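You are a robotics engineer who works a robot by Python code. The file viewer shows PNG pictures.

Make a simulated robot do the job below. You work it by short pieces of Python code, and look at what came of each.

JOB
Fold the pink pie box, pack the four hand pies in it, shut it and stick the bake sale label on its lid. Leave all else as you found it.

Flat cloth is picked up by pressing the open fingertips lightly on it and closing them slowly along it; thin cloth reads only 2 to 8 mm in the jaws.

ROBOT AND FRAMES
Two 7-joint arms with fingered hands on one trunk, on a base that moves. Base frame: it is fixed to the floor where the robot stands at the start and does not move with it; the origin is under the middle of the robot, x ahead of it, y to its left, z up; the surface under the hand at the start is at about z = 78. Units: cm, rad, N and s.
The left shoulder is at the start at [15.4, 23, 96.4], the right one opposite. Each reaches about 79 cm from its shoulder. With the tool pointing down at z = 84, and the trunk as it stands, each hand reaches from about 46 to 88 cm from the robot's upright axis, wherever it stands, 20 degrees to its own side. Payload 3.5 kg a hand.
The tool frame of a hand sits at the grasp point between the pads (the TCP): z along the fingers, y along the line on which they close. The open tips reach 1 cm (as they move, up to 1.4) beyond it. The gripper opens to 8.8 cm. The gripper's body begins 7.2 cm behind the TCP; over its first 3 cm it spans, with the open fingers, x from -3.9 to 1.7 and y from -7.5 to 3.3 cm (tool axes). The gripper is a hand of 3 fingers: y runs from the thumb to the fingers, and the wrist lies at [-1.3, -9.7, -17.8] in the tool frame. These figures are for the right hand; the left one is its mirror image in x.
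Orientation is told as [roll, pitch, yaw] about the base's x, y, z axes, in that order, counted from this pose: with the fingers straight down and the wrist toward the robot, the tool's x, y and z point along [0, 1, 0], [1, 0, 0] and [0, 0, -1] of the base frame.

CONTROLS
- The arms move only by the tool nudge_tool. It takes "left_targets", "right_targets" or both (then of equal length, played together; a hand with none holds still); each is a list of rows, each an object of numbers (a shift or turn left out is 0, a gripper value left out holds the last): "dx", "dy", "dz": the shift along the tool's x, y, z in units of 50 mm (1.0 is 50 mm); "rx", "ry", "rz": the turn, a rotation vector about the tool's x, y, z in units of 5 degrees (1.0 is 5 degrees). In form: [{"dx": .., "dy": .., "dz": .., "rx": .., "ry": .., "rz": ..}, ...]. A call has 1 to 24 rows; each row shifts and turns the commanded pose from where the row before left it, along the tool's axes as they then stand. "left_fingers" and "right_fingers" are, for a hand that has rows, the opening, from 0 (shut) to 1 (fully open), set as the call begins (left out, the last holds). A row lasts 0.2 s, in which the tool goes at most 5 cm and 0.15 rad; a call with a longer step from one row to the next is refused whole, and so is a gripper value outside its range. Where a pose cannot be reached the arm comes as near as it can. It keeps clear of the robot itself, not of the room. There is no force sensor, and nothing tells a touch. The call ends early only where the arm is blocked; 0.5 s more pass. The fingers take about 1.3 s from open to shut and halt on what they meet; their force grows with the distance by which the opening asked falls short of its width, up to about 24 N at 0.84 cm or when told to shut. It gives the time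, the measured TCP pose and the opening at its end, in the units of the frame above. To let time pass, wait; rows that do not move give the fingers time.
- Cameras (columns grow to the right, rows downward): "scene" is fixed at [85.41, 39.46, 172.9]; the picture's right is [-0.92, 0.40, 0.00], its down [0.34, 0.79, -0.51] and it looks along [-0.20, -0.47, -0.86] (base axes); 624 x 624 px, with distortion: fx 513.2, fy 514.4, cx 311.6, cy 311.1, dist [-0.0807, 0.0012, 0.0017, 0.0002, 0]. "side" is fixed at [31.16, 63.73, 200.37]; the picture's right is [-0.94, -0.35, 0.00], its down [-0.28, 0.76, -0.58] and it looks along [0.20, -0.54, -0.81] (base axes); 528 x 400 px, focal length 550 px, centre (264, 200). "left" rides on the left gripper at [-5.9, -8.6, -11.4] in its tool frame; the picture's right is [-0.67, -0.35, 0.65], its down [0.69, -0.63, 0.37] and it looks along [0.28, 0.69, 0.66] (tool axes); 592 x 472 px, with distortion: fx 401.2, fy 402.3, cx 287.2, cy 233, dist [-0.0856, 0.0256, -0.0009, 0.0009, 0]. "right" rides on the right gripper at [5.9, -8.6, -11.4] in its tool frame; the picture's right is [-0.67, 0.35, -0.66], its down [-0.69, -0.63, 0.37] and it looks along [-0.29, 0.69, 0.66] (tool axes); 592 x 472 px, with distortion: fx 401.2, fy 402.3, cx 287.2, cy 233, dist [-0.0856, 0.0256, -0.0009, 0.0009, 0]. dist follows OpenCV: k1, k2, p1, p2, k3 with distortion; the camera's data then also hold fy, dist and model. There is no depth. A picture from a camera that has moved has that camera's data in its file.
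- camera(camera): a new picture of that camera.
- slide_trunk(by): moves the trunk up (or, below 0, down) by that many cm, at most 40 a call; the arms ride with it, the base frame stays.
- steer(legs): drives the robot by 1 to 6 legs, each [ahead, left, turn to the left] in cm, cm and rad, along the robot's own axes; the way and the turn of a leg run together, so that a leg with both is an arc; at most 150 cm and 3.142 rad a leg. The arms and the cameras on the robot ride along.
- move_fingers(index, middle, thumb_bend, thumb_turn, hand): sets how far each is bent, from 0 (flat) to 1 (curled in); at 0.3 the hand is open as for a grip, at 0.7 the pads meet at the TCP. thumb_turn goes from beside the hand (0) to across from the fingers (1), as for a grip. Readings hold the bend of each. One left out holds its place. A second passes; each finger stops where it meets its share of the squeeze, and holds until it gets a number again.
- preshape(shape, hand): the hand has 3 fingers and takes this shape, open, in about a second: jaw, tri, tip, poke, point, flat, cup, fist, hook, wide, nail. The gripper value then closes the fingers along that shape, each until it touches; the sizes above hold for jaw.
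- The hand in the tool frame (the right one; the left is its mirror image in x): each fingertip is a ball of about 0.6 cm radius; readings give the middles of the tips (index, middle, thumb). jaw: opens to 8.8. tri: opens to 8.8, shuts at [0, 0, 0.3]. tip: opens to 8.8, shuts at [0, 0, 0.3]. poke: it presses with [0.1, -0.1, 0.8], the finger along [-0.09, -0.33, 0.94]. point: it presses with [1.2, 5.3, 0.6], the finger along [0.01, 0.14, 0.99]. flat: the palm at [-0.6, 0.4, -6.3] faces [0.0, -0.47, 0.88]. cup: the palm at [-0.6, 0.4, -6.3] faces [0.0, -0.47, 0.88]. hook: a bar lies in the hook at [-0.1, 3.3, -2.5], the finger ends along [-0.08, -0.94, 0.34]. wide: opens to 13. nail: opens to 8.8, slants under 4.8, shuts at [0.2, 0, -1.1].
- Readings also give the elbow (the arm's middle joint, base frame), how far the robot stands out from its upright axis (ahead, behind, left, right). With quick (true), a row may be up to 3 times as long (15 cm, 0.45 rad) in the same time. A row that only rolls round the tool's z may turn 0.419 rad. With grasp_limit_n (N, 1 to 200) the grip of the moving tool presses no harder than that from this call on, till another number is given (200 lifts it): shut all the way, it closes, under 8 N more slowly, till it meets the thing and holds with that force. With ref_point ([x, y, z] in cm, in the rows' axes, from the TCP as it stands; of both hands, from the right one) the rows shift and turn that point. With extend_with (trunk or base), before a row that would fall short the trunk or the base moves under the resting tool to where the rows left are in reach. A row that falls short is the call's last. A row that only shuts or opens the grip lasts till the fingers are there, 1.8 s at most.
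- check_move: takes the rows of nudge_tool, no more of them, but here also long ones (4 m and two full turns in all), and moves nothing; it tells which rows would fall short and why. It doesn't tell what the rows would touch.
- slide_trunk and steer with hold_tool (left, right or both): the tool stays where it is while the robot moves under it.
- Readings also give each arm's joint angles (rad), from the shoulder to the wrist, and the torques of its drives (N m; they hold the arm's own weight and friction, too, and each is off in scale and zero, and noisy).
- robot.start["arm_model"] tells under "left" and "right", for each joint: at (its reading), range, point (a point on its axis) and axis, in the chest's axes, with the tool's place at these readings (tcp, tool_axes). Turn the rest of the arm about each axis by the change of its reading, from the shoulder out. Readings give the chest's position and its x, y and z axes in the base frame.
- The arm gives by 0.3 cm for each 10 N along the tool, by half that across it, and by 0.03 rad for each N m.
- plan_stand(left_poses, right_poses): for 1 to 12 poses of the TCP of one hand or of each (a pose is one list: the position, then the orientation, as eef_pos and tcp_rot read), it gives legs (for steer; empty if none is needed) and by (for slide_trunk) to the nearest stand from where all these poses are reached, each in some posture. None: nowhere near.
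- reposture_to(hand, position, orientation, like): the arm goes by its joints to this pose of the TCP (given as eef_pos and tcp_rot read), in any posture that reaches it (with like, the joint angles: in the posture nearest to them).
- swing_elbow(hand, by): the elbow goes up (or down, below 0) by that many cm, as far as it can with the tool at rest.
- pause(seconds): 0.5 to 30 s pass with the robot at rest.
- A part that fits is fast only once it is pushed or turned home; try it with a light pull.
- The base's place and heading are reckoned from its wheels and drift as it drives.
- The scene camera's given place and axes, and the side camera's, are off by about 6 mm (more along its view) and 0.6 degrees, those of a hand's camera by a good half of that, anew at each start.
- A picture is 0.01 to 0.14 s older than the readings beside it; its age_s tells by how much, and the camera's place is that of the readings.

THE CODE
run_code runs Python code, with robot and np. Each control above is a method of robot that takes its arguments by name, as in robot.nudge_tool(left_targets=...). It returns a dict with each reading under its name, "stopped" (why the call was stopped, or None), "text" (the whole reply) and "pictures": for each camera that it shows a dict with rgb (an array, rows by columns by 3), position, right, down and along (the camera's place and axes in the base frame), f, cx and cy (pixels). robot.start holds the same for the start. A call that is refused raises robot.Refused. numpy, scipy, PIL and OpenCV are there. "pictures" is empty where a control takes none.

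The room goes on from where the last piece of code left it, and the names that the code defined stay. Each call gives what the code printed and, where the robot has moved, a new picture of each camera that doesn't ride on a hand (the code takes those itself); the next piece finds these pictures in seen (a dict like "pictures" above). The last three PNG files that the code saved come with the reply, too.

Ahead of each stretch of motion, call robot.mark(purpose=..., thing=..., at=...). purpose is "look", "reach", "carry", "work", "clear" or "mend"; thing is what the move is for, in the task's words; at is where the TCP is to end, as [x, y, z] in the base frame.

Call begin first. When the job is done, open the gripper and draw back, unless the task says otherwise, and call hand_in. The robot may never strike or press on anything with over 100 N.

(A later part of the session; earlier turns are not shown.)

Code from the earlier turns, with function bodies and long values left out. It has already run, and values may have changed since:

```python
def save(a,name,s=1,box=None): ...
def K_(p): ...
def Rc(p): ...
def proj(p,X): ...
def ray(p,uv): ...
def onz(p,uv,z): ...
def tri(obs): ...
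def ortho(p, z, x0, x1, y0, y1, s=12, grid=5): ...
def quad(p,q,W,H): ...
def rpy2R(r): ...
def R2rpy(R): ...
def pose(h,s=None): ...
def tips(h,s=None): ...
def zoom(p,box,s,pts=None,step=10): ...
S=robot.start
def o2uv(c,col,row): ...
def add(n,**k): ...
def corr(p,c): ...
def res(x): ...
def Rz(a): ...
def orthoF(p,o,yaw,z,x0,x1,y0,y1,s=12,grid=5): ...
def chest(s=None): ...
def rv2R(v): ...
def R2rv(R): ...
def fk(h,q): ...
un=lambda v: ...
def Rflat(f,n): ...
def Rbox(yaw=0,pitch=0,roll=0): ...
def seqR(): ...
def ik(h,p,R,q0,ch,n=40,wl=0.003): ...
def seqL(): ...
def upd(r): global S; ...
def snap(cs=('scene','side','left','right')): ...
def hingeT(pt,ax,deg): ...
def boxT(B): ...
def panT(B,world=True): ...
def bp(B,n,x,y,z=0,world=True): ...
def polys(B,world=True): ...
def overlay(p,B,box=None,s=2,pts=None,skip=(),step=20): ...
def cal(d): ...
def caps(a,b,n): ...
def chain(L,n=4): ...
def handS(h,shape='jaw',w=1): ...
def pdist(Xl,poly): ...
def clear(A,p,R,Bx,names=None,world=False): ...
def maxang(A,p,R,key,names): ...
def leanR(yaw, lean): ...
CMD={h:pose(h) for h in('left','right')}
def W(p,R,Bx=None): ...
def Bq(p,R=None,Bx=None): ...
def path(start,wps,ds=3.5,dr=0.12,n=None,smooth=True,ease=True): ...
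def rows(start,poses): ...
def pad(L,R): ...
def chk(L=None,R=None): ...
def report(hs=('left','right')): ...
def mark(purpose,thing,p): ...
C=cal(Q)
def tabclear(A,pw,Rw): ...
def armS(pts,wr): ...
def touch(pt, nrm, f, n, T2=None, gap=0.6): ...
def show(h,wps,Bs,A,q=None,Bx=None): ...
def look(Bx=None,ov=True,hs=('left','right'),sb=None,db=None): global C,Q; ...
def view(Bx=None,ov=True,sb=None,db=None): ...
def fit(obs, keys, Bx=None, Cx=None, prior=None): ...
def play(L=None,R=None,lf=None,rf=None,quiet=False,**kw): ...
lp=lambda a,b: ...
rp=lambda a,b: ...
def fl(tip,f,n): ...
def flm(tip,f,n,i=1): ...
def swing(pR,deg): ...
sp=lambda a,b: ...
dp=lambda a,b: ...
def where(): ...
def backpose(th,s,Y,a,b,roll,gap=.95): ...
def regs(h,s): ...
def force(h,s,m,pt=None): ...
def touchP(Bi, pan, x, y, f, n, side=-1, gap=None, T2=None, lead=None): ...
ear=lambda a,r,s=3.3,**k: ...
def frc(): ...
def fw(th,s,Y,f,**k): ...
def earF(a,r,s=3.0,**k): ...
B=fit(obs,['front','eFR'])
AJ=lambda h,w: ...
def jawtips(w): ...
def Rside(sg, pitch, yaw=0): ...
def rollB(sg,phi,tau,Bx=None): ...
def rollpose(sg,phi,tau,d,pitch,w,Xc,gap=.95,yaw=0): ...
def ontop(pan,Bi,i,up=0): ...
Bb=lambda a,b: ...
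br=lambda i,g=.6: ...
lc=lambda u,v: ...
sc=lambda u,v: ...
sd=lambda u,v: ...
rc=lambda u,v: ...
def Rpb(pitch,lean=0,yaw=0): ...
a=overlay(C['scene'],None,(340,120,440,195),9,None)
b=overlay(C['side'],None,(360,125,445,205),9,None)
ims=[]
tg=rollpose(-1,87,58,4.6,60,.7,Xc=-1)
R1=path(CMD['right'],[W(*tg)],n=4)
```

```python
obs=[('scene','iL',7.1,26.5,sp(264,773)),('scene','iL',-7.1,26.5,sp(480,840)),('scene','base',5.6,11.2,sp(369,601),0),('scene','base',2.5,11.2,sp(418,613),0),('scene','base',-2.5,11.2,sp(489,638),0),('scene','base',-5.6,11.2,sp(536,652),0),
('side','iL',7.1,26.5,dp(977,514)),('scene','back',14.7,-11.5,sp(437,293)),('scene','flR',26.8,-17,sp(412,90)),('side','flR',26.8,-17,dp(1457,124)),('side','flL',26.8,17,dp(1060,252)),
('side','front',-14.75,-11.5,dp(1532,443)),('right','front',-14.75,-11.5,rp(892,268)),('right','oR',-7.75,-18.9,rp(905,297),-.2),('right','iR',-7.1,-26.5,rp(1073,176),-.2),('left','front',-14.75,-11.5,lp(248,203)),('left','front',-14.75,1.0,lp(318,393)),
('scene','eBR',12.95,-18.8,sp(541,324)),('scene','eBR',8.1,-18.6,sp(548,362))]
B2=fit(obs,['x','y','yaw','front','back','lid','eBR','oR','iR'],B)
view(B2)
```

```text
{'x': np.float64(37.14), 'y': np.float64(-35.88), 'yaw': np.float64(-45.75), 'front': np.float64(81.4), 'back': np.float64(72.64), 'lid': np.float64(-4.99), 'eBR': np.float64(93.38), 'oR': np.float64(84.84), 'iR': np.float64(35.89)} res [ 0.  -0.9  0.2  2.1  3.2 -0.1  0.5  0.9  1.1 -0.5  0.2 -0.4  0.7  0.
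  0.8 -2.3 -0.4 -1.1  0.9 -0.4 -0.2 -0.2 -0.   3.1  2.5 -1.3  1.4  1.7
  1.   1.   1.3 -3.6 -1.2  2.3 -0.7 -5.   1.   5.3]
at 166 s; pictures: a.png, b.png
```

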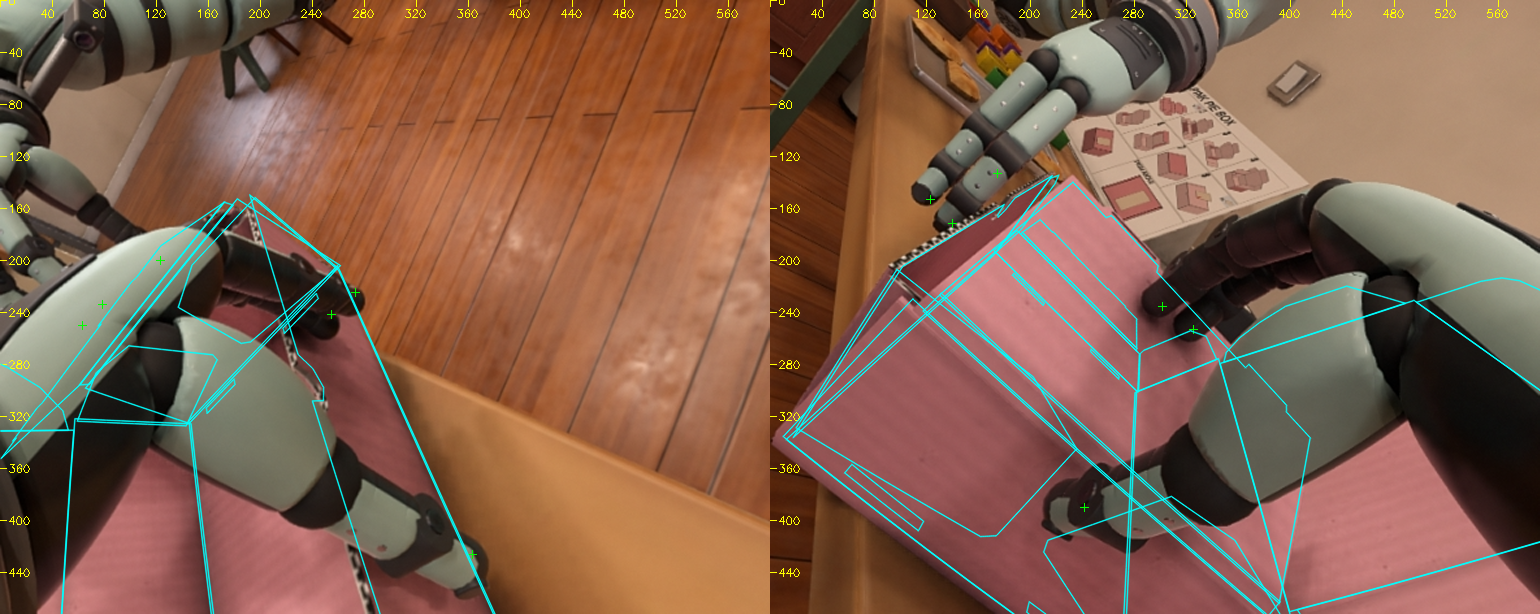

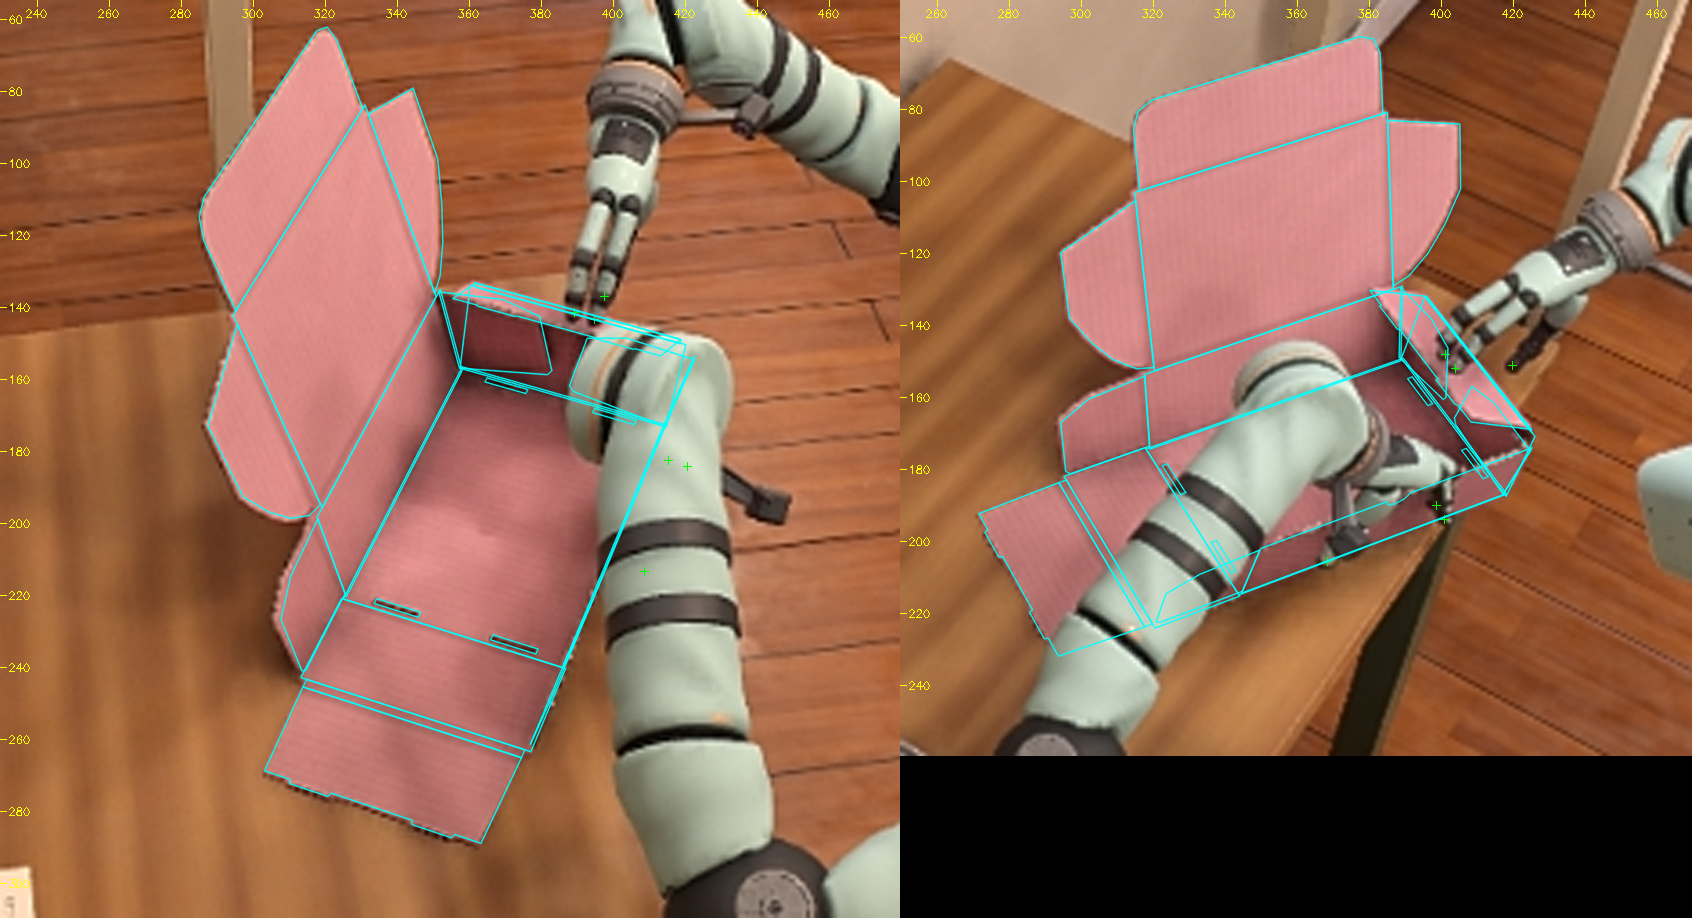

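```python
B.update(B2); B.update(eFR=90)
def Rpar(psi,al,rho=0):
    ps,a=np.radians([psi,al]); y=np.array([np.cos(ps)*np.cos(a),np.sin(ps)*np.cos(a),np.sin(a)]); z=np.array([np.cos(ps)*np.sin(a),np.sin(ps)*np.sin(a),-np.cos(a)])
    return np.c_[np.cross(y,z),y,z]@rv2R(np.array([0,np.radians(rho),0]))
def tips3(h,w):
    T=np.array([[.5,.6+4.3*w,.25],[-.9,.6+4.4*w,.3],[0,-.7-4.3*w,.2]])
    if h=='left': T[:,0]*=-1
    return T
def onInner(sg,phi,tau,d,R,w,Xc,gap=.95,h='right'):
    T=panT(rollB(sg,phi,tau),False)['iL' if sg>0 else 'iR']; t=tips3(h,w)[:2]@R.T
    n=-T[:3,2]; c=(T@[Xc,sg*(19.55+d),-gap,1])[:3]; m=t.mean(0)
    return c-m-n*((t-m)@n).min(),R
pR,RR=Bq(*CMD['right']); print(pR.round(2),RR.round(2),Bq(tips('right')).round(2))
T=panT(B,False)['iR']; print('tips in panel',((Bq(tips('right'))-T[:3,3])@T[:3,:3]).round(2))
def fpose(phi,tau,d,psi,al,rho,w,front,extra=0):
    R=Rpar(psi,al,rho); Bi={**rollB(-1,phi,tau),'front':front}; A=AJ('right',w); At=A[24:37]
    from scipy.optimize import brentq
    def g(X):
        p,_=onInner(-1,phi,tau,d,R,w,X); T=panT(Bi,False)['front']; Xl=(p+At[:,:3]@R.T-T[:3,3])@T[:3,:3]
        ok=Xl[:,0]>-14.9
        return (-Xl[ok,2]-At[ok,3]).min()-.3-extra
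    X=brentq(g,-6,6); return onInner(-1,phi,tau,d,R,w,X)+(Bi,)
print(len(AJ('right',1)),AJ('right',1)[22:38].round(1))
for args in [(85,65,4.3,15,28,0,1,82,.5),(88,70,4.3,15,26,0,1,90),(90,90,4.6,18,20,0,1,90),(90,105,4.6,18,15,0,1,90),(90,120,4.6,18,12,0,1,90)]:
    p,R,Bi=fpose(*args); print(args,(p+tips3('right',1)@R.T).round(1).tolist()); show('right',[(p,R)],[Bi],AJ('right',1))
```

```text
[ -1.44 -11.69   9.33] [[-1.   -0.04 -0.02]
 [-0.05  0.86  0.5 ]
 [-0.    0.5  -0.87]] [[ -2.05  -8.09  10.68]
 [ -0.69  -7.98  10.89]
 [ -1.28 -14.55   7.21]]
tips in panel [[ -2.05 -24.65  -0.73]
 [ -0.69 -24.85  -0.85]
 [ -1.28 -17.31  -0.99]]
45 [[-0.9  5.1 -0.3  0.6]
 [-0.9  5.   0.3  0.6]
 [ 0.4 -2.3 -8.4  1.6]
 [ 0.4 -2.7 -6.9  1.4]
 [ 0.3 -3.2 -5.4  1.2]
 [ 0.3 -3.6 -3.9  1. ]
 [ 0.3 -3.6 -3.9  1. ]
 [ 0.2 -3.9 -3.1  0.9]
 [ 0.2 -4.2 -2.3  0.8]
 [ 0.1 -4.5 -1.5  0.8]
 [ 0.1 -4.5 -1.5  0.8]
 [ 0.1 -4.7 -1.   0.7]
 [ 0.  -4.8 -0.4  0.6]
 [ 0.  -5.   0.1  0.6]
 [-0.2  1.8 -7.6  1.5]
 [-0.3  0.5 -8.2  1.6]]
(85, 65, 4.3, 15, 28, 0, 1, 82, 0.5) [[-1.5, -8.3, 10.7], [-1.0, -9.6, 10.7], [-9.8, -11.1, 6.1]]
[ -5.6 -10.    8.6] [('iR', (0.19, 11)), ('front', (0.6, 34)), ('eFR', (0.67, 34))] tab (7.4, 35) ik 0.0 [ 1.1  0.6 -0.3  2.5  1.2 -2.5  1.7]
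(88, 70, 4.3, 15, 26, 0, 1, 90) [[0.1, -7.5, 10.2], [0.6, -8.8, 10.2], [-8.4, -10.2, 5.9]]
[-4.1 -9.1  8.2] [('front', (0.1, 35)), ('iR', (0.19, 11)), ('eFR', (0.78, 35))] tab (6.33, 35) ik 0.0 [ 1.2  0.7 -0.4  2.4  1.2 -2.4  1.8]
(90, 90, 4.6, 18, 20, 0, 1, 90) [[0.3, -6.1, 8.3], [0.8, -7.4, 8.3], [-8.4, -9.4, 5.0]]
[-4.  -8.   6.9] [('front', (0.1, 31)), ('iR', (0.15, 23)), ('sR', (1.44, 30))] tab (5.37, 35) ik 0.0 [ 1.3  0.7 -0.4  2.3  1.3 -2.3  1.8]
(90, 105, 4.6, 18, 15, 0, 1, 90) [[0.4, -5.9, 7.2], [0.9, -7.2, 7.2], [-8.6, -9.4, 4.7]]
[-4.  -7.9  6.2] [('front', (-0.0, 30)), ('iR', (0.15, 23)), ('sR', (1.49, 30))] tab (5.16, 35) ik 0.0 [ 1.3  0.8 -0.5  2.3  1.4 -2.3  1.8]
(90, 120, 4.6, 18, 12, 0, 1, 90) [[0.2, -6.0, 6.1], [0.7, -7.3, 6.0], [-8.9, -9.5, 4.1]]
[-4.2 -8.   5.3] [('front', (0.02, 29)), ('iR', (0.15, 23)), ('sR', (1.41, 29))] tab (4.77, 35) ik 0.0 [ 1.4  0.9 -0.6  2.3  1.5 -2.2  1.9]
at 166 s; pictures: none, as the robot has not moved
```

```python
def scan(h,Pth,Bi,A,skip=(),every=1):
    q=np.array(S[h+'_joint angles'])
    for i,(pw,Rw) in enumerate(Pth):
        p,R=Bq(pw,Rw); c=clear(A,p,R,Bi); c=sorted([k for k in c.items() if k[0] not in skip],key=lambda k:k[1][0])[:2]
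        q,e1,e2,pts=ik(h,pw,Rw,q,chest())
        if i%every==0 or i==len(Pth)-1: print(i,p.round(1),c,'tab',tabclear(A,pw,Rw)[0],'ik',round(e1,1),q.round(1))
pL,RL=Bq(*CMD['left'])
T=panT(B,False)['back']; pc=(T@[7.62+5.6,10.1,-.1,1])[:3]; Rc_=Rpb(27,90-B['back'],0)
def slerp(Ra,Rb,u): return Ra@rv2R(R2rv(Ra.T@Rb)*u)
wp=[(pL+[-1,.5,3.5],slerp(RL,Rc_,.05)),(np.array([-6,12,13]),slerp(RL,Rc_,.4)),(np.array([5,21,12]),slerp(RL,Rc_,.85)),(pc-Rc_[:,2]*9,Rc_),(pc,Rc_)]
L1=path(CMD['left'],[W(*w) for w in wp],ds=3.2,dr=.125)
scan('left',L1,B,AJ('left',.6)); print(chk(L1,None)['text'][:200])
```

```text
0 [-10.9   2.    7.8] [('front', (0.51, 23)), ('iR', (3.81, 15))] tab 7.18 ik 0.0 [ 1.7  0.9 -0.8  1.8  2.3 -1.6  0.1]
1 [-11.5   2.6   9.8] [('front', (2.23, 23)), ('iR', (4.89, 18))] tab 9.06 ik 0.0 [ 1.7  0.9 -0.8  1.8  2.3 -1.6  0.2]
2 [-11.2   3.9  10.9] [('front', (3.06, 23)), ('eFL', (6.03, 35))] tab 10.08 ik 0.0 [ 1.7  0.9 -0.8  1.8  2.4 -1.6  0.3]
3 [-10.3   5.8  11.8] [('front', (3.87, 23)), ('eFL', (5.31, 35))] tab 10.91 ik 0.0 [ 1.7  1.  -0.7  1.8  2.4 -1.6  0.4]
4 [-9.1  8.  12.4] [('front', (4.59, 35)), ('eFL', (4.86, 35))] tab 11.54 ik 0.0 [ 1.6  1.  -0.7  1.7  2.4 -1.6  0.4]
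5 [-7.6 10.1 12.8] [('front', (4.85, 35)), ('eFL', (5.01, 35))] tab 11.96 ik 0.0 [ 1.6  1.  -0.6  1.6  2.5 -1.6  0.5]
6 [-6.1 11.9 13. ] [('eFL', (5.26, 35)), ('front', (5.53, 35))] tab 12.14 ik 0.0 [ 1.6  1.  -0.6  1.6  2.5 -1.7  0.5]
7 [-4.7 13.3 13. ] [('eFL', (5.57, 35)), ('front', (6.38, 35))] tab 12.17 ik 0.0 [ 1.5  1.  -0.5  1.5  2.4 -1.7  0.6]
8 [-3.1 14.9 12.9] [('eFL', (6.15, 35)), ('front', (7.61, 35))] tab 12.0 ik 0.0 [ 1.5  1.  -0.4  1.4  2.4 -1.7  0.7]
9 [-1.4 16.4 12.8] [('eFL', (7.13, 35)), ('flL', (7.8, 15))] tab 11.78 ik 0.0 [ 1.5  0.9 -0.4  1.3  2.4 -1.8  0.7]
10 [ 0.3 17.9 12.7] [('flL', (6.12, 15)), ('eBL', (7.7, 22))] tab 11.5 ik 0.0 [ 1.5  0.9 -0.4  1.3  2.4 -1.8  0.8]
11 [ 2.  19.2 12.5] [('flL', (5.23, 15)), ('eBL', (6.57, 23))] tab 11.17 ik 0.0 [ 1.5  0.9 -0.3  1.2  2.3 -1.8  0.8]
12 [ 3.5 20.2 12.3] [('flL', (4.93, 19)), ('eBL', (5.85, 23))] tab 10.78 ik 0.0 [ 1.5  0.8 -0.3  1.1  2.3 -1.8  0.9]
13 [ 4.7 20.9 12.1] [('flL', (4.52, 7)), ('eBL', (5.38, 23))] tab 10.34 ik 0.0 [ 1.5  0.8 -0.2  1.1  2.2 -1.8  1. ]
14 [ 6.5 20.7 11.4] [('flL', (3.47, 11)), ('eBL', (4.43, 23))] tab 9.49 ik 0.0 [ 1.5  0.8 -0.2  1.   2.2 -1.7  1.1]
15 [ 9.2 19.1 10. ] [('flL', (2.45, 11)), ('eBL', (3.45, 23))] tab 7.9 ik 0.0 [ 1.5  0.7 -0.2  0.9  2.1 -1.7  1.1]
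16 [11.  17.5  8.6] [('eBL', (3.24, 35)), ('flL', (3.3, 35))] tab 6.41 ik 0.0 [ 1.5  0.7 -0.2  0.9  2.  -1.6  1.1]
17 [11.1 15.   7.3] [('eBL', (1.84, 35)), ('flL', (2.07, 35))] tab 5.07 ik 0.0 [ 1.5  0.6 -0.2  0.9  1.9 -1.5  1.1]
18 [10.1 11.7  5.9] [('eBL', (1.87, 30)), ('flL', (1.89, 26))] tab 3.67 ik 0.0 [ 1.5  0.6 -0.3  1.1  1.9 -1.5  1.2]
19 [ 9.3 10.1  5.2] [('eBL', (1.06, 37)), ('flL', (1.17, 37))] tab 3.01 ik 0.0 [ 1.4  0.6 -0.3  1.1  1.8 -1.5  1.2]
every row is in reach
left fingertips at the last pose, as now bent (base frame): [[53.7, -39.1, 82.6], [54.1, -38.5, 81.3], [47.5, -32.0, 85.1]]
every row is in reach
left fingertips at the last pose, as now bent (base frame): [[53.7, -39.1, 82.6], [54.1, -38.5, 81.3], [47.5, -32.0, 85.1]]
at 166 s; pictures: scene, side
```

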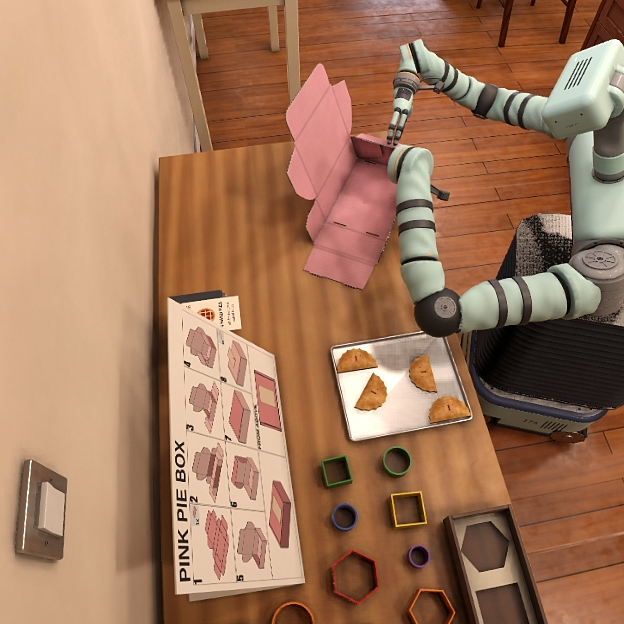

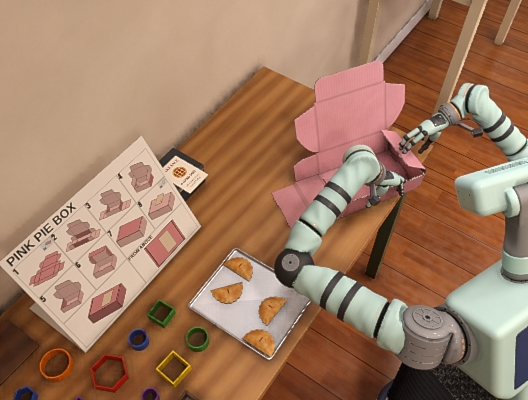

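```python
mark('reach','back wall of the pie box',L1[-1][0])
play(L1,None,lf=.6); frc(); look()
```

```text
EXTRA {"left joints allow a turn about the tool's z of": [1.222, -1.047]}
left tcp(box) [ 9.14 10.4   5.17] err [-0.15  0.3  -0.08] rot [-0.1 -0.1 -0. ] w 5.34 bend [0.46, 0.46, 0.46, 1.0] 
   tips [[12.22, 9.75, 4.41], [12.07, 10.57, 3.32], [6.02, 10.12, 6.03]] 
   q [1.616, 0.897, -0.925, 1.192, 2.248, -0.993, 1.049] tau [21.47, 6.16, 8.47, 0.53, 0.41, 0.18, -0.06] elbow [-25.  37.  12.]
right tcp(box) [ -1.43 -11.49   9.18] err [ 0.02  0.2  -0.15] rot [-0.4 -0.  -0.5] w 6.37 bend [0.42, 0.42, 0.41, 0.99] 
   tips [[-2.05, -8.07, 10.67], [-0.63, -8.15, 10.64], [-1.27, -14.53, 7.2]] 
   q [1.159, 0.908, -0.113, 1.7, 2.382, -1.611, -0.201] tau [11.59, 7.39, 4.22, 2.25, 0.18, 0.28, 0.0] elbow [-19. -42.   4.]
F right (box axes) [ 0.   0.4 -1.1] F left [-4.9  5.4  4.5]
at 171 s; pictures: scene, side, a.png, b.png
```

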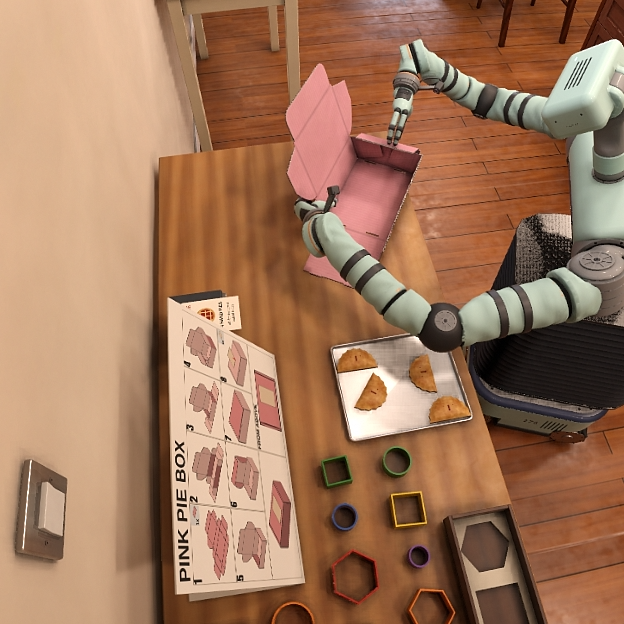

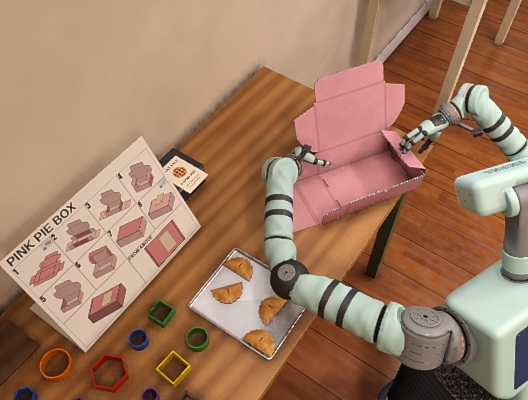

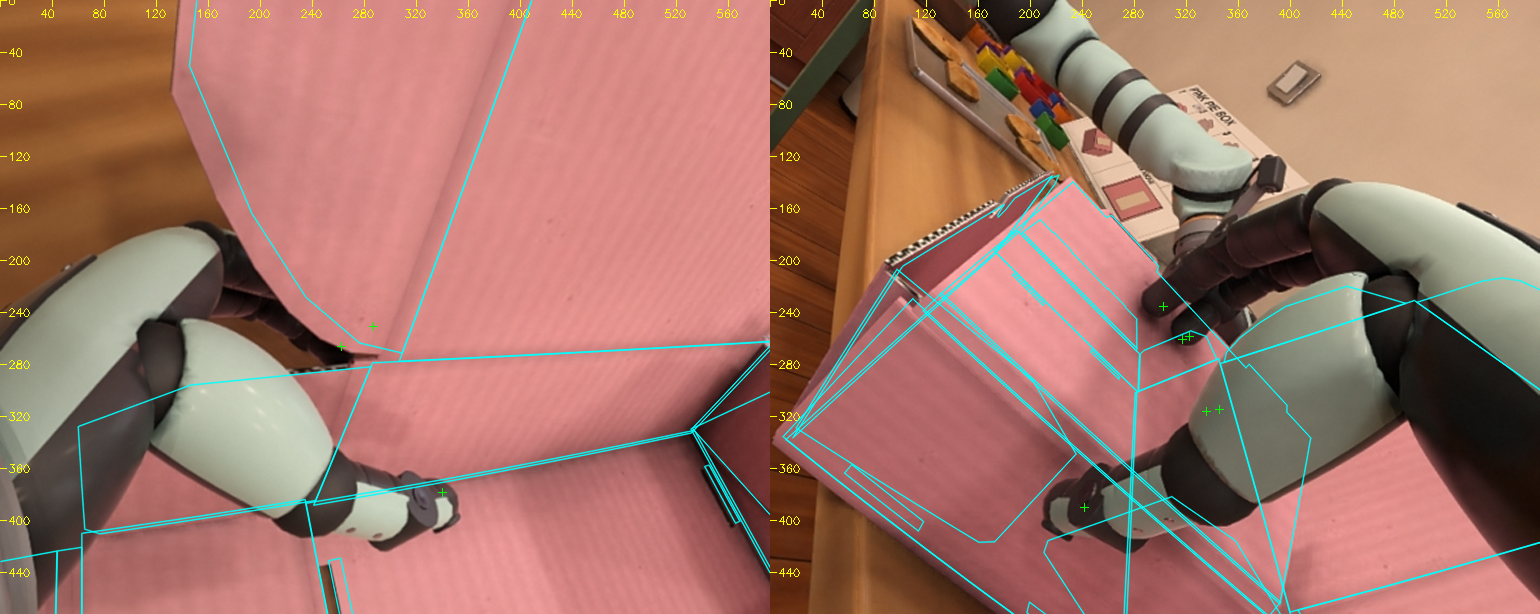

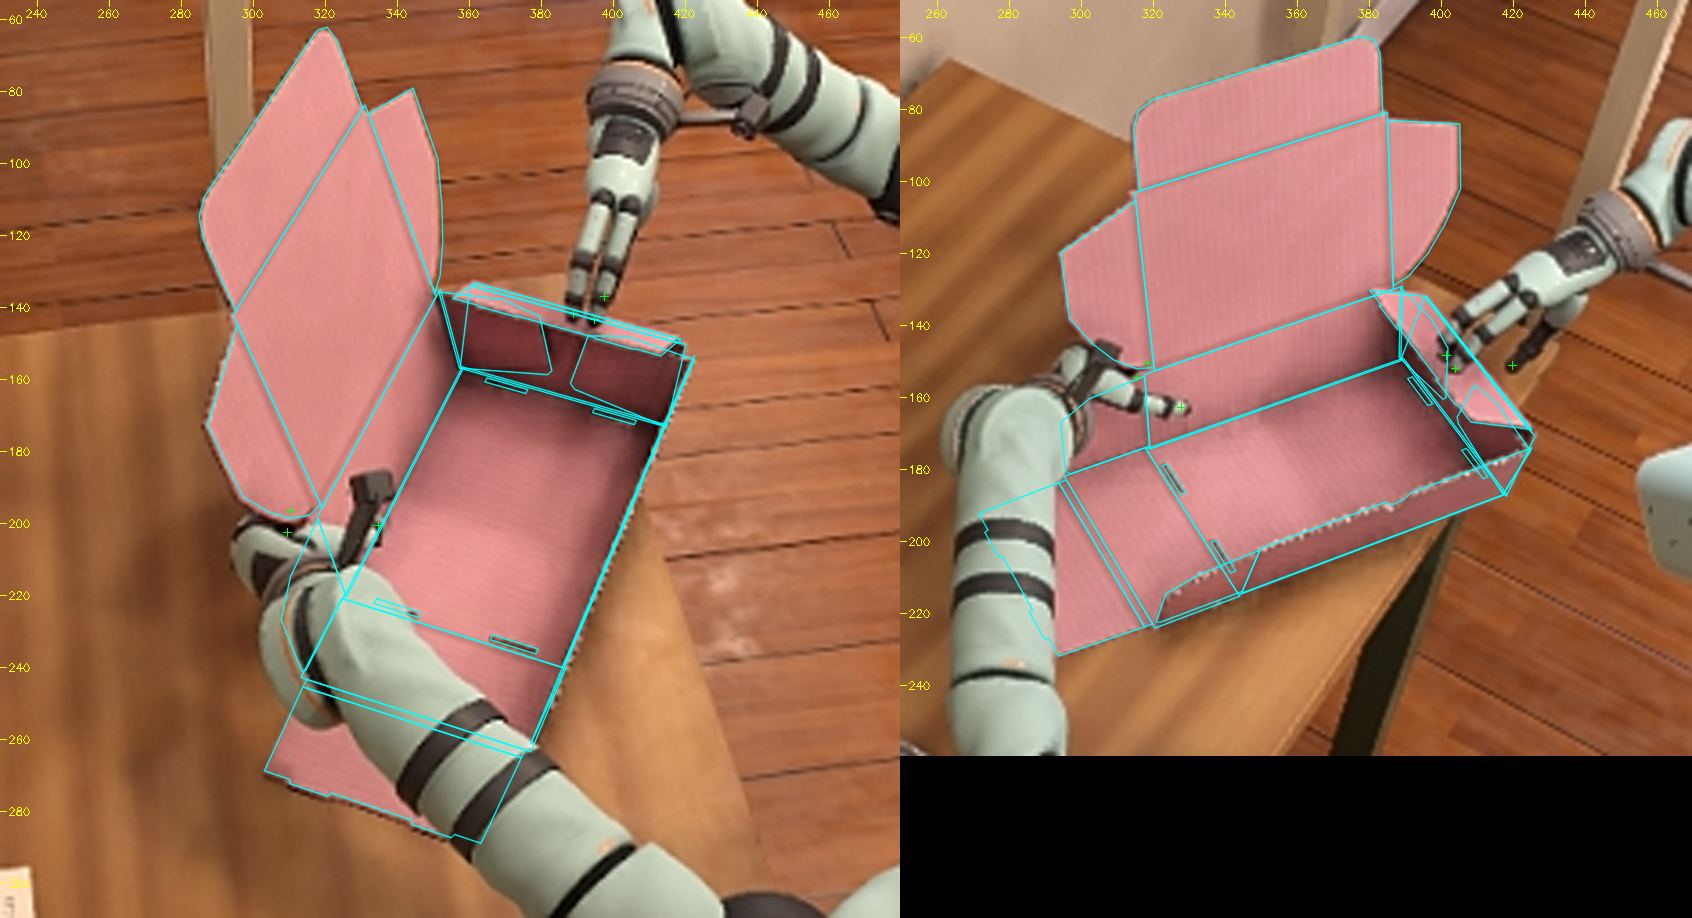

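```python
def backP(ang,s,Y=9.8):
    T=panT({**B,'back':ang},False)['back']; return W((T@[7.62+s,Y,-.12,1])[:3],Rpb(27,90-ang,0))
L2=[backP(B['back']-1,5.6)]*6
mark('work','back wall of the pie box',backP(90,4.9)[0])
play(L2,None,lf=0,quiet=True); report(('left',))
L3=path(CMD['left'],[backP(76,5.1),backP(84,4.85),backP(90.5,4.8)],n=6)
play(L3,None); frc()
B.update(back=89,lid=0,eBR=88); look()
```

```text
EXTRA {"left joints allow a turn about the tool's z of": [1.222, -1.047]}
left tcp(box) [ 9.38 10.14  5.14] err [-0.02  0.34 -0.07] rot [ 0.   0.2 -0.2] w 0.48 bend [0.67, 0.68, 0.65, 1.0] 
   tips [[10.09, 9.55, 5.26], [9.84, 10.2, 3.95], [8.09, 9.88, 5.46]] 
   q [1.632, 0.883, -0.932, 1.168, 2.257, -1.014, 1.065] tau [22.62, 5.97, 8.34, 0.93, 0.41, 0.23, 0.02] elbow [-25.  36.  13.]
EXTRA {"left joints allow a turn about the tool's z of": [1.222, -1.745]}
left tcp(box) [ 7.58 10.04  5.26] err [-0.01  0.24  0.56] rot [-0.3 -0.1  0.2] w 0.03 bend [0.71, 0.71, 0.7, 1.0] 
   tips [[8.05, 9.51, 5.68], [7.93, 10.25, 4.23], [7.11, 9.79, 5.43]] 
   q [1.449, 0.962, -0.826, 1.438, 2.023, -0.67, 0.857] tau [11.88, 5.16, 3.04, 0.93, -0.18, -0.99, -0.37] elbow [-28.  39.   9.]
right tcp(box) [ -1.47 -11.5    9.17] err [-0.03  0.19 -0.16] rot [-0.3 -0.1 -0.5] w 6.36 bend [0.42, 0.42, 0.41, 0.99] 
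   tips [[-2.09, -8.09, 10.67], [-0.69, -8.04, 10.65], [-1.31, -14.54, 7.18]] 
   q [1.159, 0.906, -0.115, 1.696, 2.382, -1.611, -0.202] tau [11.93, 7.6, 4.26, 2.41, 0.2, 0.3, -0.02] elbow [-19. -42.   4.]
F right (box axes) [-0.   0.3 -1. ] F left [-3.7  1.5 -6.8]
at 174 s; pictures: scene, side, a.png, b.png
```

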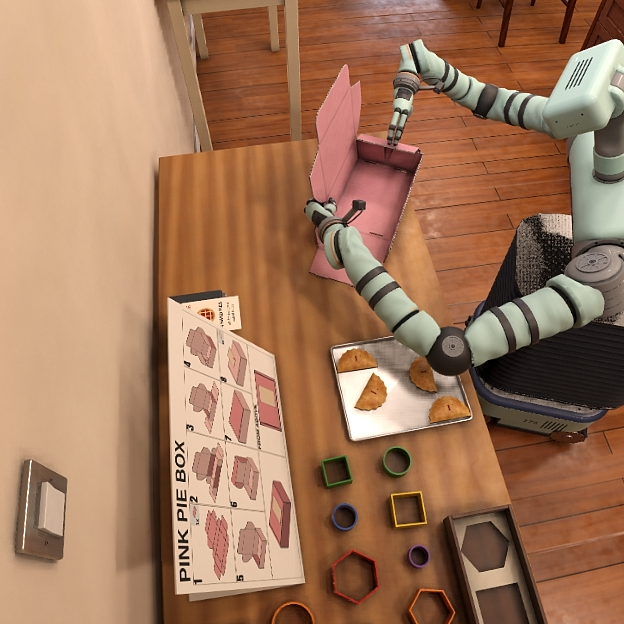

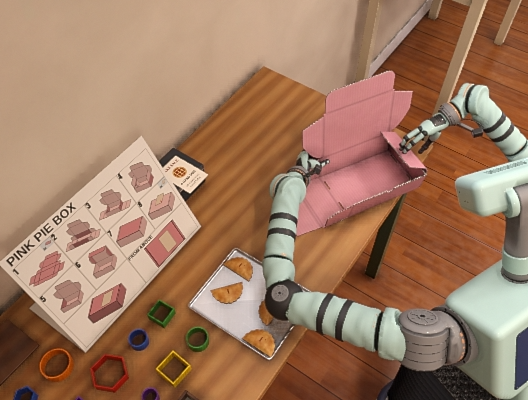

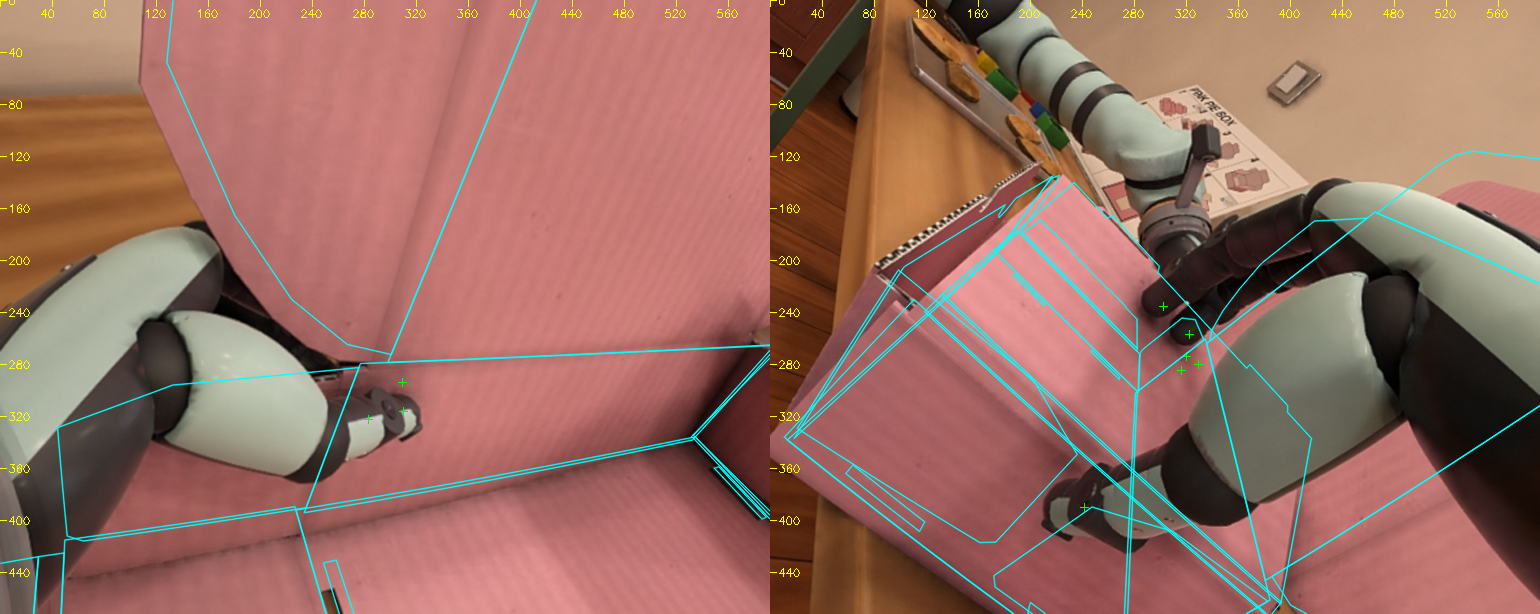

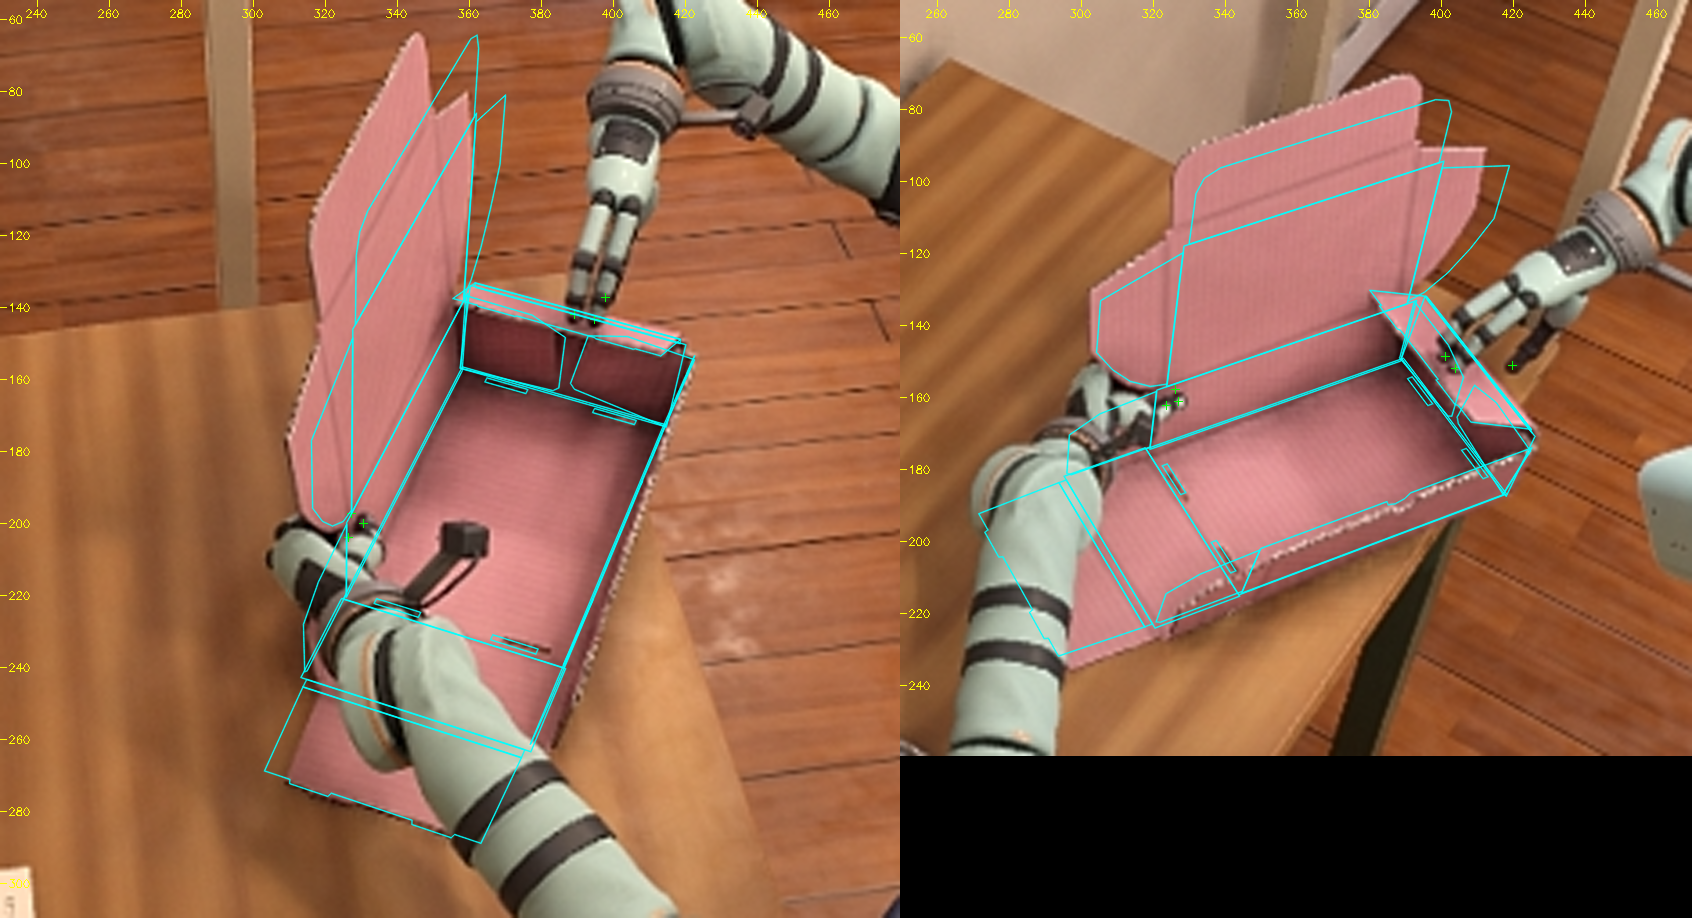

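```python
obs=[('scene','iL',7.1,26.5,sp(287,779)),('scene','base',-5.6,11.2,sp(550,652),0),('scene','flR',26.8,-17,sp(466,93)),('side','flR',26.8,-17,dp(1485,149)),('side','flL',26.8,17,dp(1091,290)),
('side','front',-14.75,-11.5,dp(1535,449)),('right','front',-14.75,-11.5,rp(877,267)),('right','oR',-7.75,-18.9,rp(905,306),-.2),('right','iR',-7.1,-26.5,rp(1059,176),-.2),
('left','base',5.6,11.2,lp(329,592),0),('left','base',7.6,11.6,lp(296,537),0),('left','back',14.65,11.5,lp(340,368),0),('left','flL',21.4,17,lp(139,82),0),('scene','iR',-7.1,-26.5,sp(662,355)),('side','iR',-7.1,-26.5,dp(1475,425))]
B2=fit(obs,['x','y','yaw','front','back','lid','oR','iR'],{**B,'back':80})
view(B2); print(Bq(np.array([B2['x'],B2['y'],B2['z']])))
```

```text
{'x': np.float64(36.74), 'y': np.float64(-35.53), 'yaw': np.float64(-43.12), 'front': np.float64(78.96), 'back': np.float64(78.38), 'lid': np.float64(7.03), 'oR': np.float64(84.96), 'iR': np.float64(38.54)} res [ 1.   2.4  1.8  0.4  1.2 -0.4  0.5 -0.4 -0.7  3.2  2.3  0.6  2.1 -1.7
  0.   0.8  2.3  1.5  1.5  0.9  2.   0.8  1.4 -2.1  0.4 -8.2  1.5  0.9
 -0.3 -0.1]
[-0.54067782 -0.04053823  0.        ]
at 174 s; pictures: a.png, b.png
```

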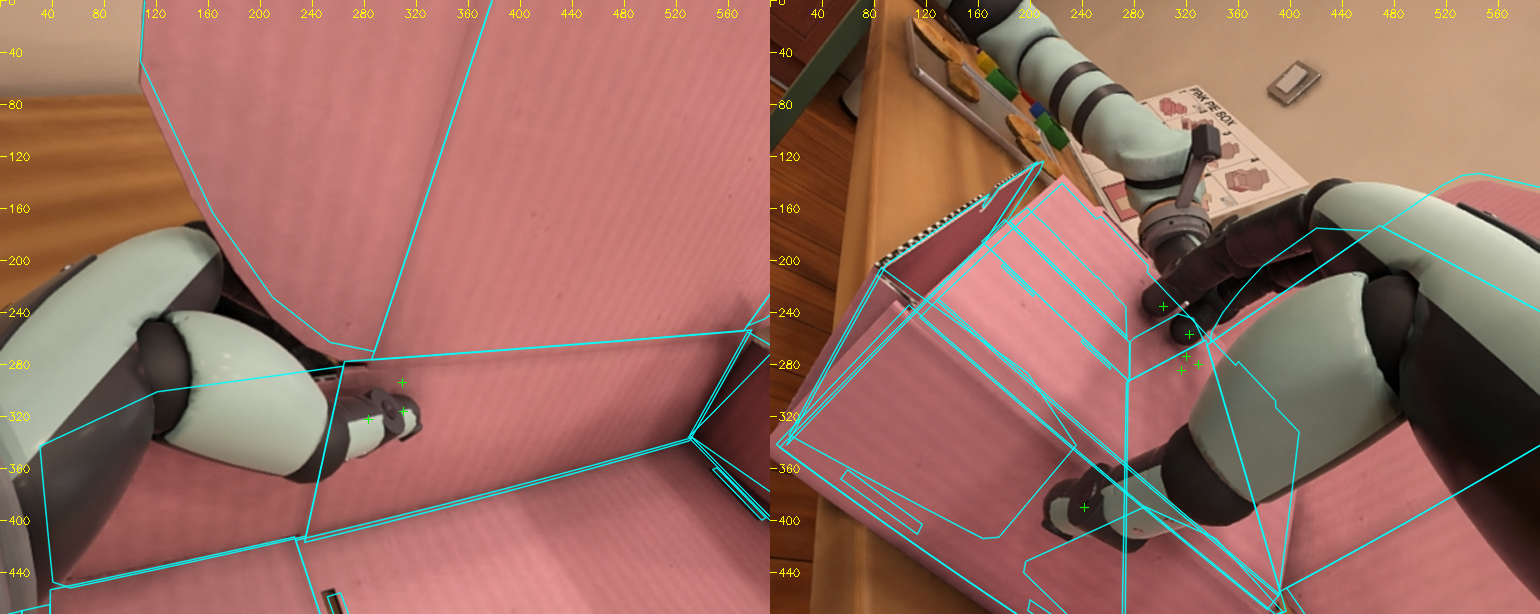

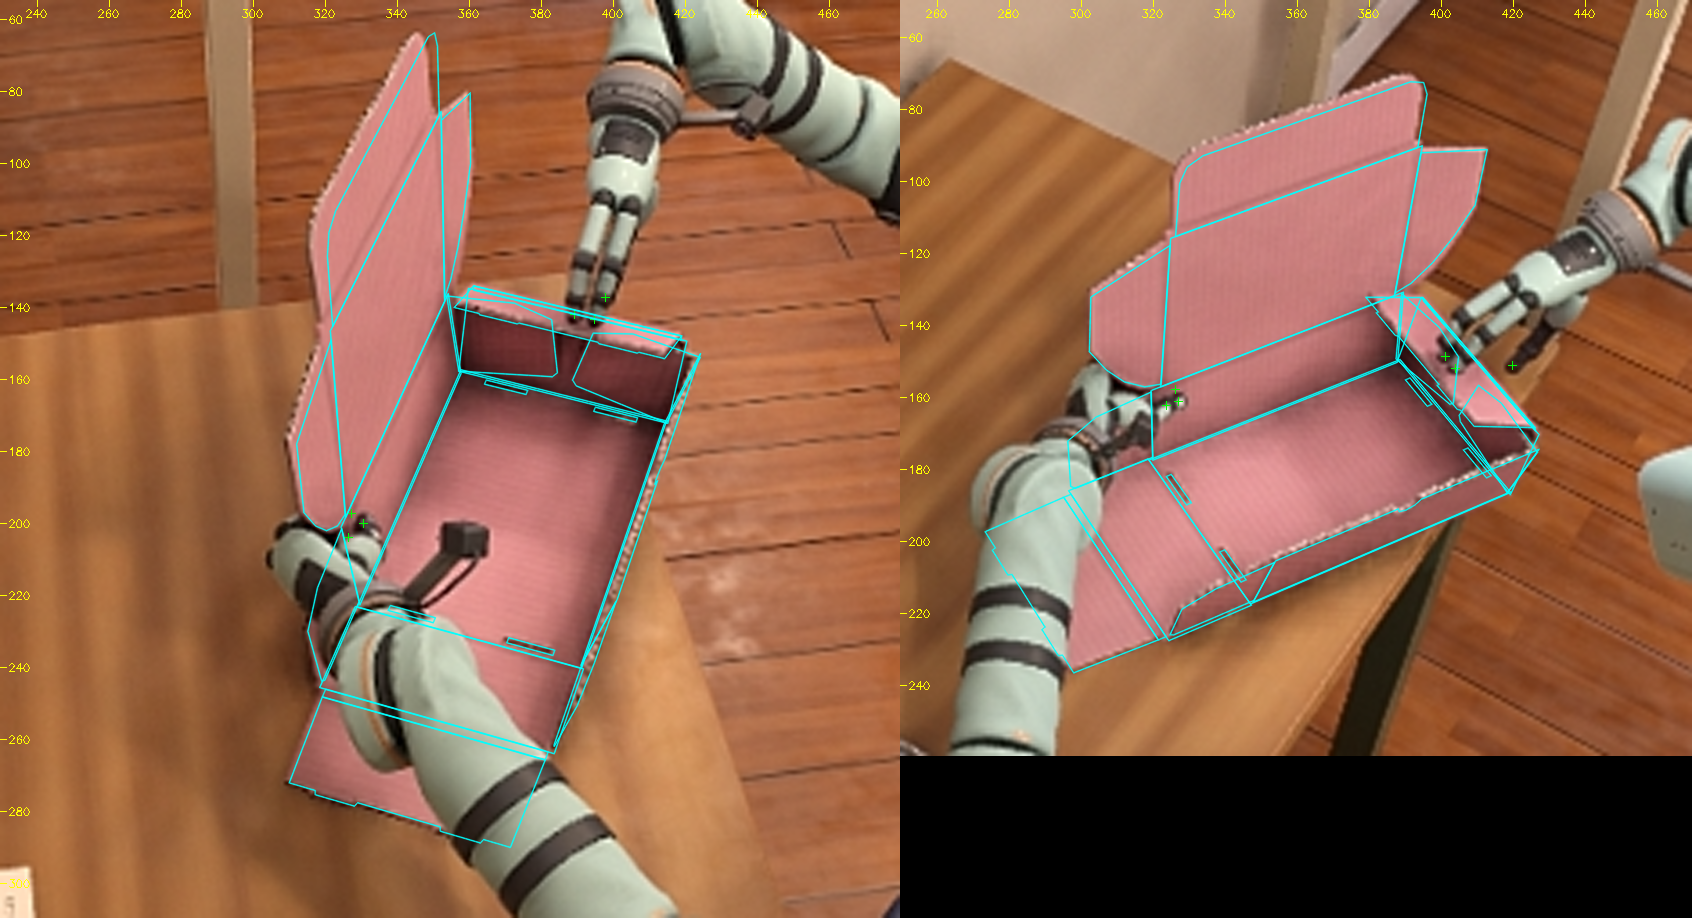

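```python
B.update(B2); B.update(front=80,back=79.5,lid=4,yaw=-43.3)
pR,RR=Bq(*CMD['right']); T=panT(B,False)['iR']; print('tips in panel',((Bq(tips('right'))-T[:3,3])@T[:3,:3]).round(2),Bq(tips('right')).round(2),RR.round(2))
print('shoulder',Bq(ik('right',*CMD['right'],np.array(S['right_joint angles']),chest())[3]).round(1))
for args in [(86,68,4.6,10,26,0,1,80,.6),(86,68,4.6,10,26,12,1,80,.6),(86,68,4.6,10,26,-12,1,80,.6),(86,68,4.6,25,26,0,1,80,.6),(86,68,4.6,10,22,0,1,80,.6)]:
    p,R,Bi=fpose(*args); print(args,(p+tips3('right',1)@R.T).round(1).tolist(),R[:,2].round(2)); 
    q=ik('right',*W(p,R),np.array(S['right_joint angles']),chest(),n=100)[0]; print(q.round(2))
```

```text
tips in panel [[ -1.89 -24.7   -0.92]
 [ -0.49 -24.67  -0.91]
 [ -1.39 -17.33  -0.82]] [[ -1.89  -7.97  10.67]
 [ -0.49  -7.99  10.65]
 [ -1.39 -14.46   7.18]] [[-1.   -0.01 -0.  ]
 [-0.01  0.87  0.5 ]
 [-0.    0.5  -0.87]]
shoulder [[-46.2 -19.6  15.2]
 [-43.4 -25.7  15.5]
 [-37.  -30.6  11.3]
 [-20.2 -40.8   3.3]
 [-12.2 -38.    7.8]
 [ -0.  -28.9  19.9]
 [ -0.  -23.8  17.7]]
Traceback (most recent call last):
  File "code78", line 5, in <module>
    p,R,Bi=fpose(*args); print(args,(p+tips3('right',1)@R.T).round(1).tolist(),R[:,2].round(2));
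           ~~~~~^^^^^^^
  File "code73", line 22, in fpose
    X=brentq(g,-6,6); return onInner(-1,phi,tau,d,R,w,X)+(Bi,)
  File "code73", line 21, in g
    return (-Xl[ok,2]-At[ok,3]).min()-.3-extra
           ~~~~~~~~~~~~~~~~~~~~~~~~^^
ValueError: zero-size array to reduction operation minimum which has no identity
at 174 s; pictures: none, as the robot has not moved
```

```python
from scipy.optimize import brentq
def fpose(phi,tau,d,psi,al,rho,w,front,extra=0):
    R=Rpar(psi,al,rho); Bi={**rollB(-1,phi,tau),'front':front}; At=AJ('right',w)[24:36]
    def g(X):
        p,_=onInner(-1,phi,tau,d,R,w,X); T=panT(Bi,False)['front']; Xl=(p+At[:,:3]@R.T-T[:3,3])@T[:3,:3]
        ok=Xl[:,0]>-14.9; ok[-1]=True
        return (-Xl[ok,2]-At[ok,3]).min()-.3-extra
    X=brentq(g,-6,6); return onInner(-1,phi,tau,d,R,w,X)+(Bi,)
for args in [(86,68,4.6,10,26,0,1,80,.6),(86,68,4.6,10,26,12,1,80,.6),(86,68,4.6,10,26,-12,1,80,.6),(86,68,4.6,25,26,0,1,80,.6),(86,68,4.6,-5,26,0,1,80,.6)]:
    p,R,Bi=fpose(*args); print(args,(p+tips3('right',1)@R.T).round(1).tolist(),R[:,2].round(2)); 
    q=ik('right',*W(p,R),np.array(S['right_joint angles']),chest(),n=100)[0]; print(q.round(2))
```

```text
(86, 68, 4.6, 10, 26, 0, 1, 80, 0.6) [[-1.4, -7.7, 10.6], [-1.1, -9.0, 10.6], [-10.1, -9.7, 6.3]] [ 0.43  0.08 -0.9 ]
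[ 1.28  0.73 -0.47  2.45  1.36 -2.57  2.03]
(86, 68, 4.6, 10, 26, 12, 1, 80, 0.6) [[-1.5, -7.6, 10.6], [-1.0, -8.9, 10.3], [-10.1, -9.7, 6.2]] [ 0.39  0.28 -0.88]
[ 1.07  0.46 -0.17  2.47  1.17 -2.37  1.61]
(86, 68, 4.6, 10, 26, -12, 1, 80, 0.6) [[-1.4, -7.7, 10.6], [-1.2, -9.1, 10.8], [-10.2, -9.7, 6.4]] [ 0.46 -0.13 -0.88]
[ 1.77  1.   -1.05  2.42  1.6  -2.56  2.47]
(86, 68, 4.6, 25, 26, 0, 1, 80, 0.6) [[-2.3, -7.7, 10.6], [-1.6, -8.9, 10.6], [-10.1, -11.9, 6.3]] [ 0.4   0.19 -0.9 ]
[ 1.09  0.68 -0.19  2.48  1.28 -2.18  1.43]
(86, 68, 4.6, -5, 26, 0, 1, 80, 0.6) [[-1.2, -7.6, 10.6], [-1.2, -9.0, 10.6], [-10.1, -7.4, 6.3]] [ 0.44 -0.04 -0.9 ]
[ 1.1  -0.13 -0.24  2.34  0.34 -2.57  1.22]
at 174 s; pictures: none, as the robot has not moved
```

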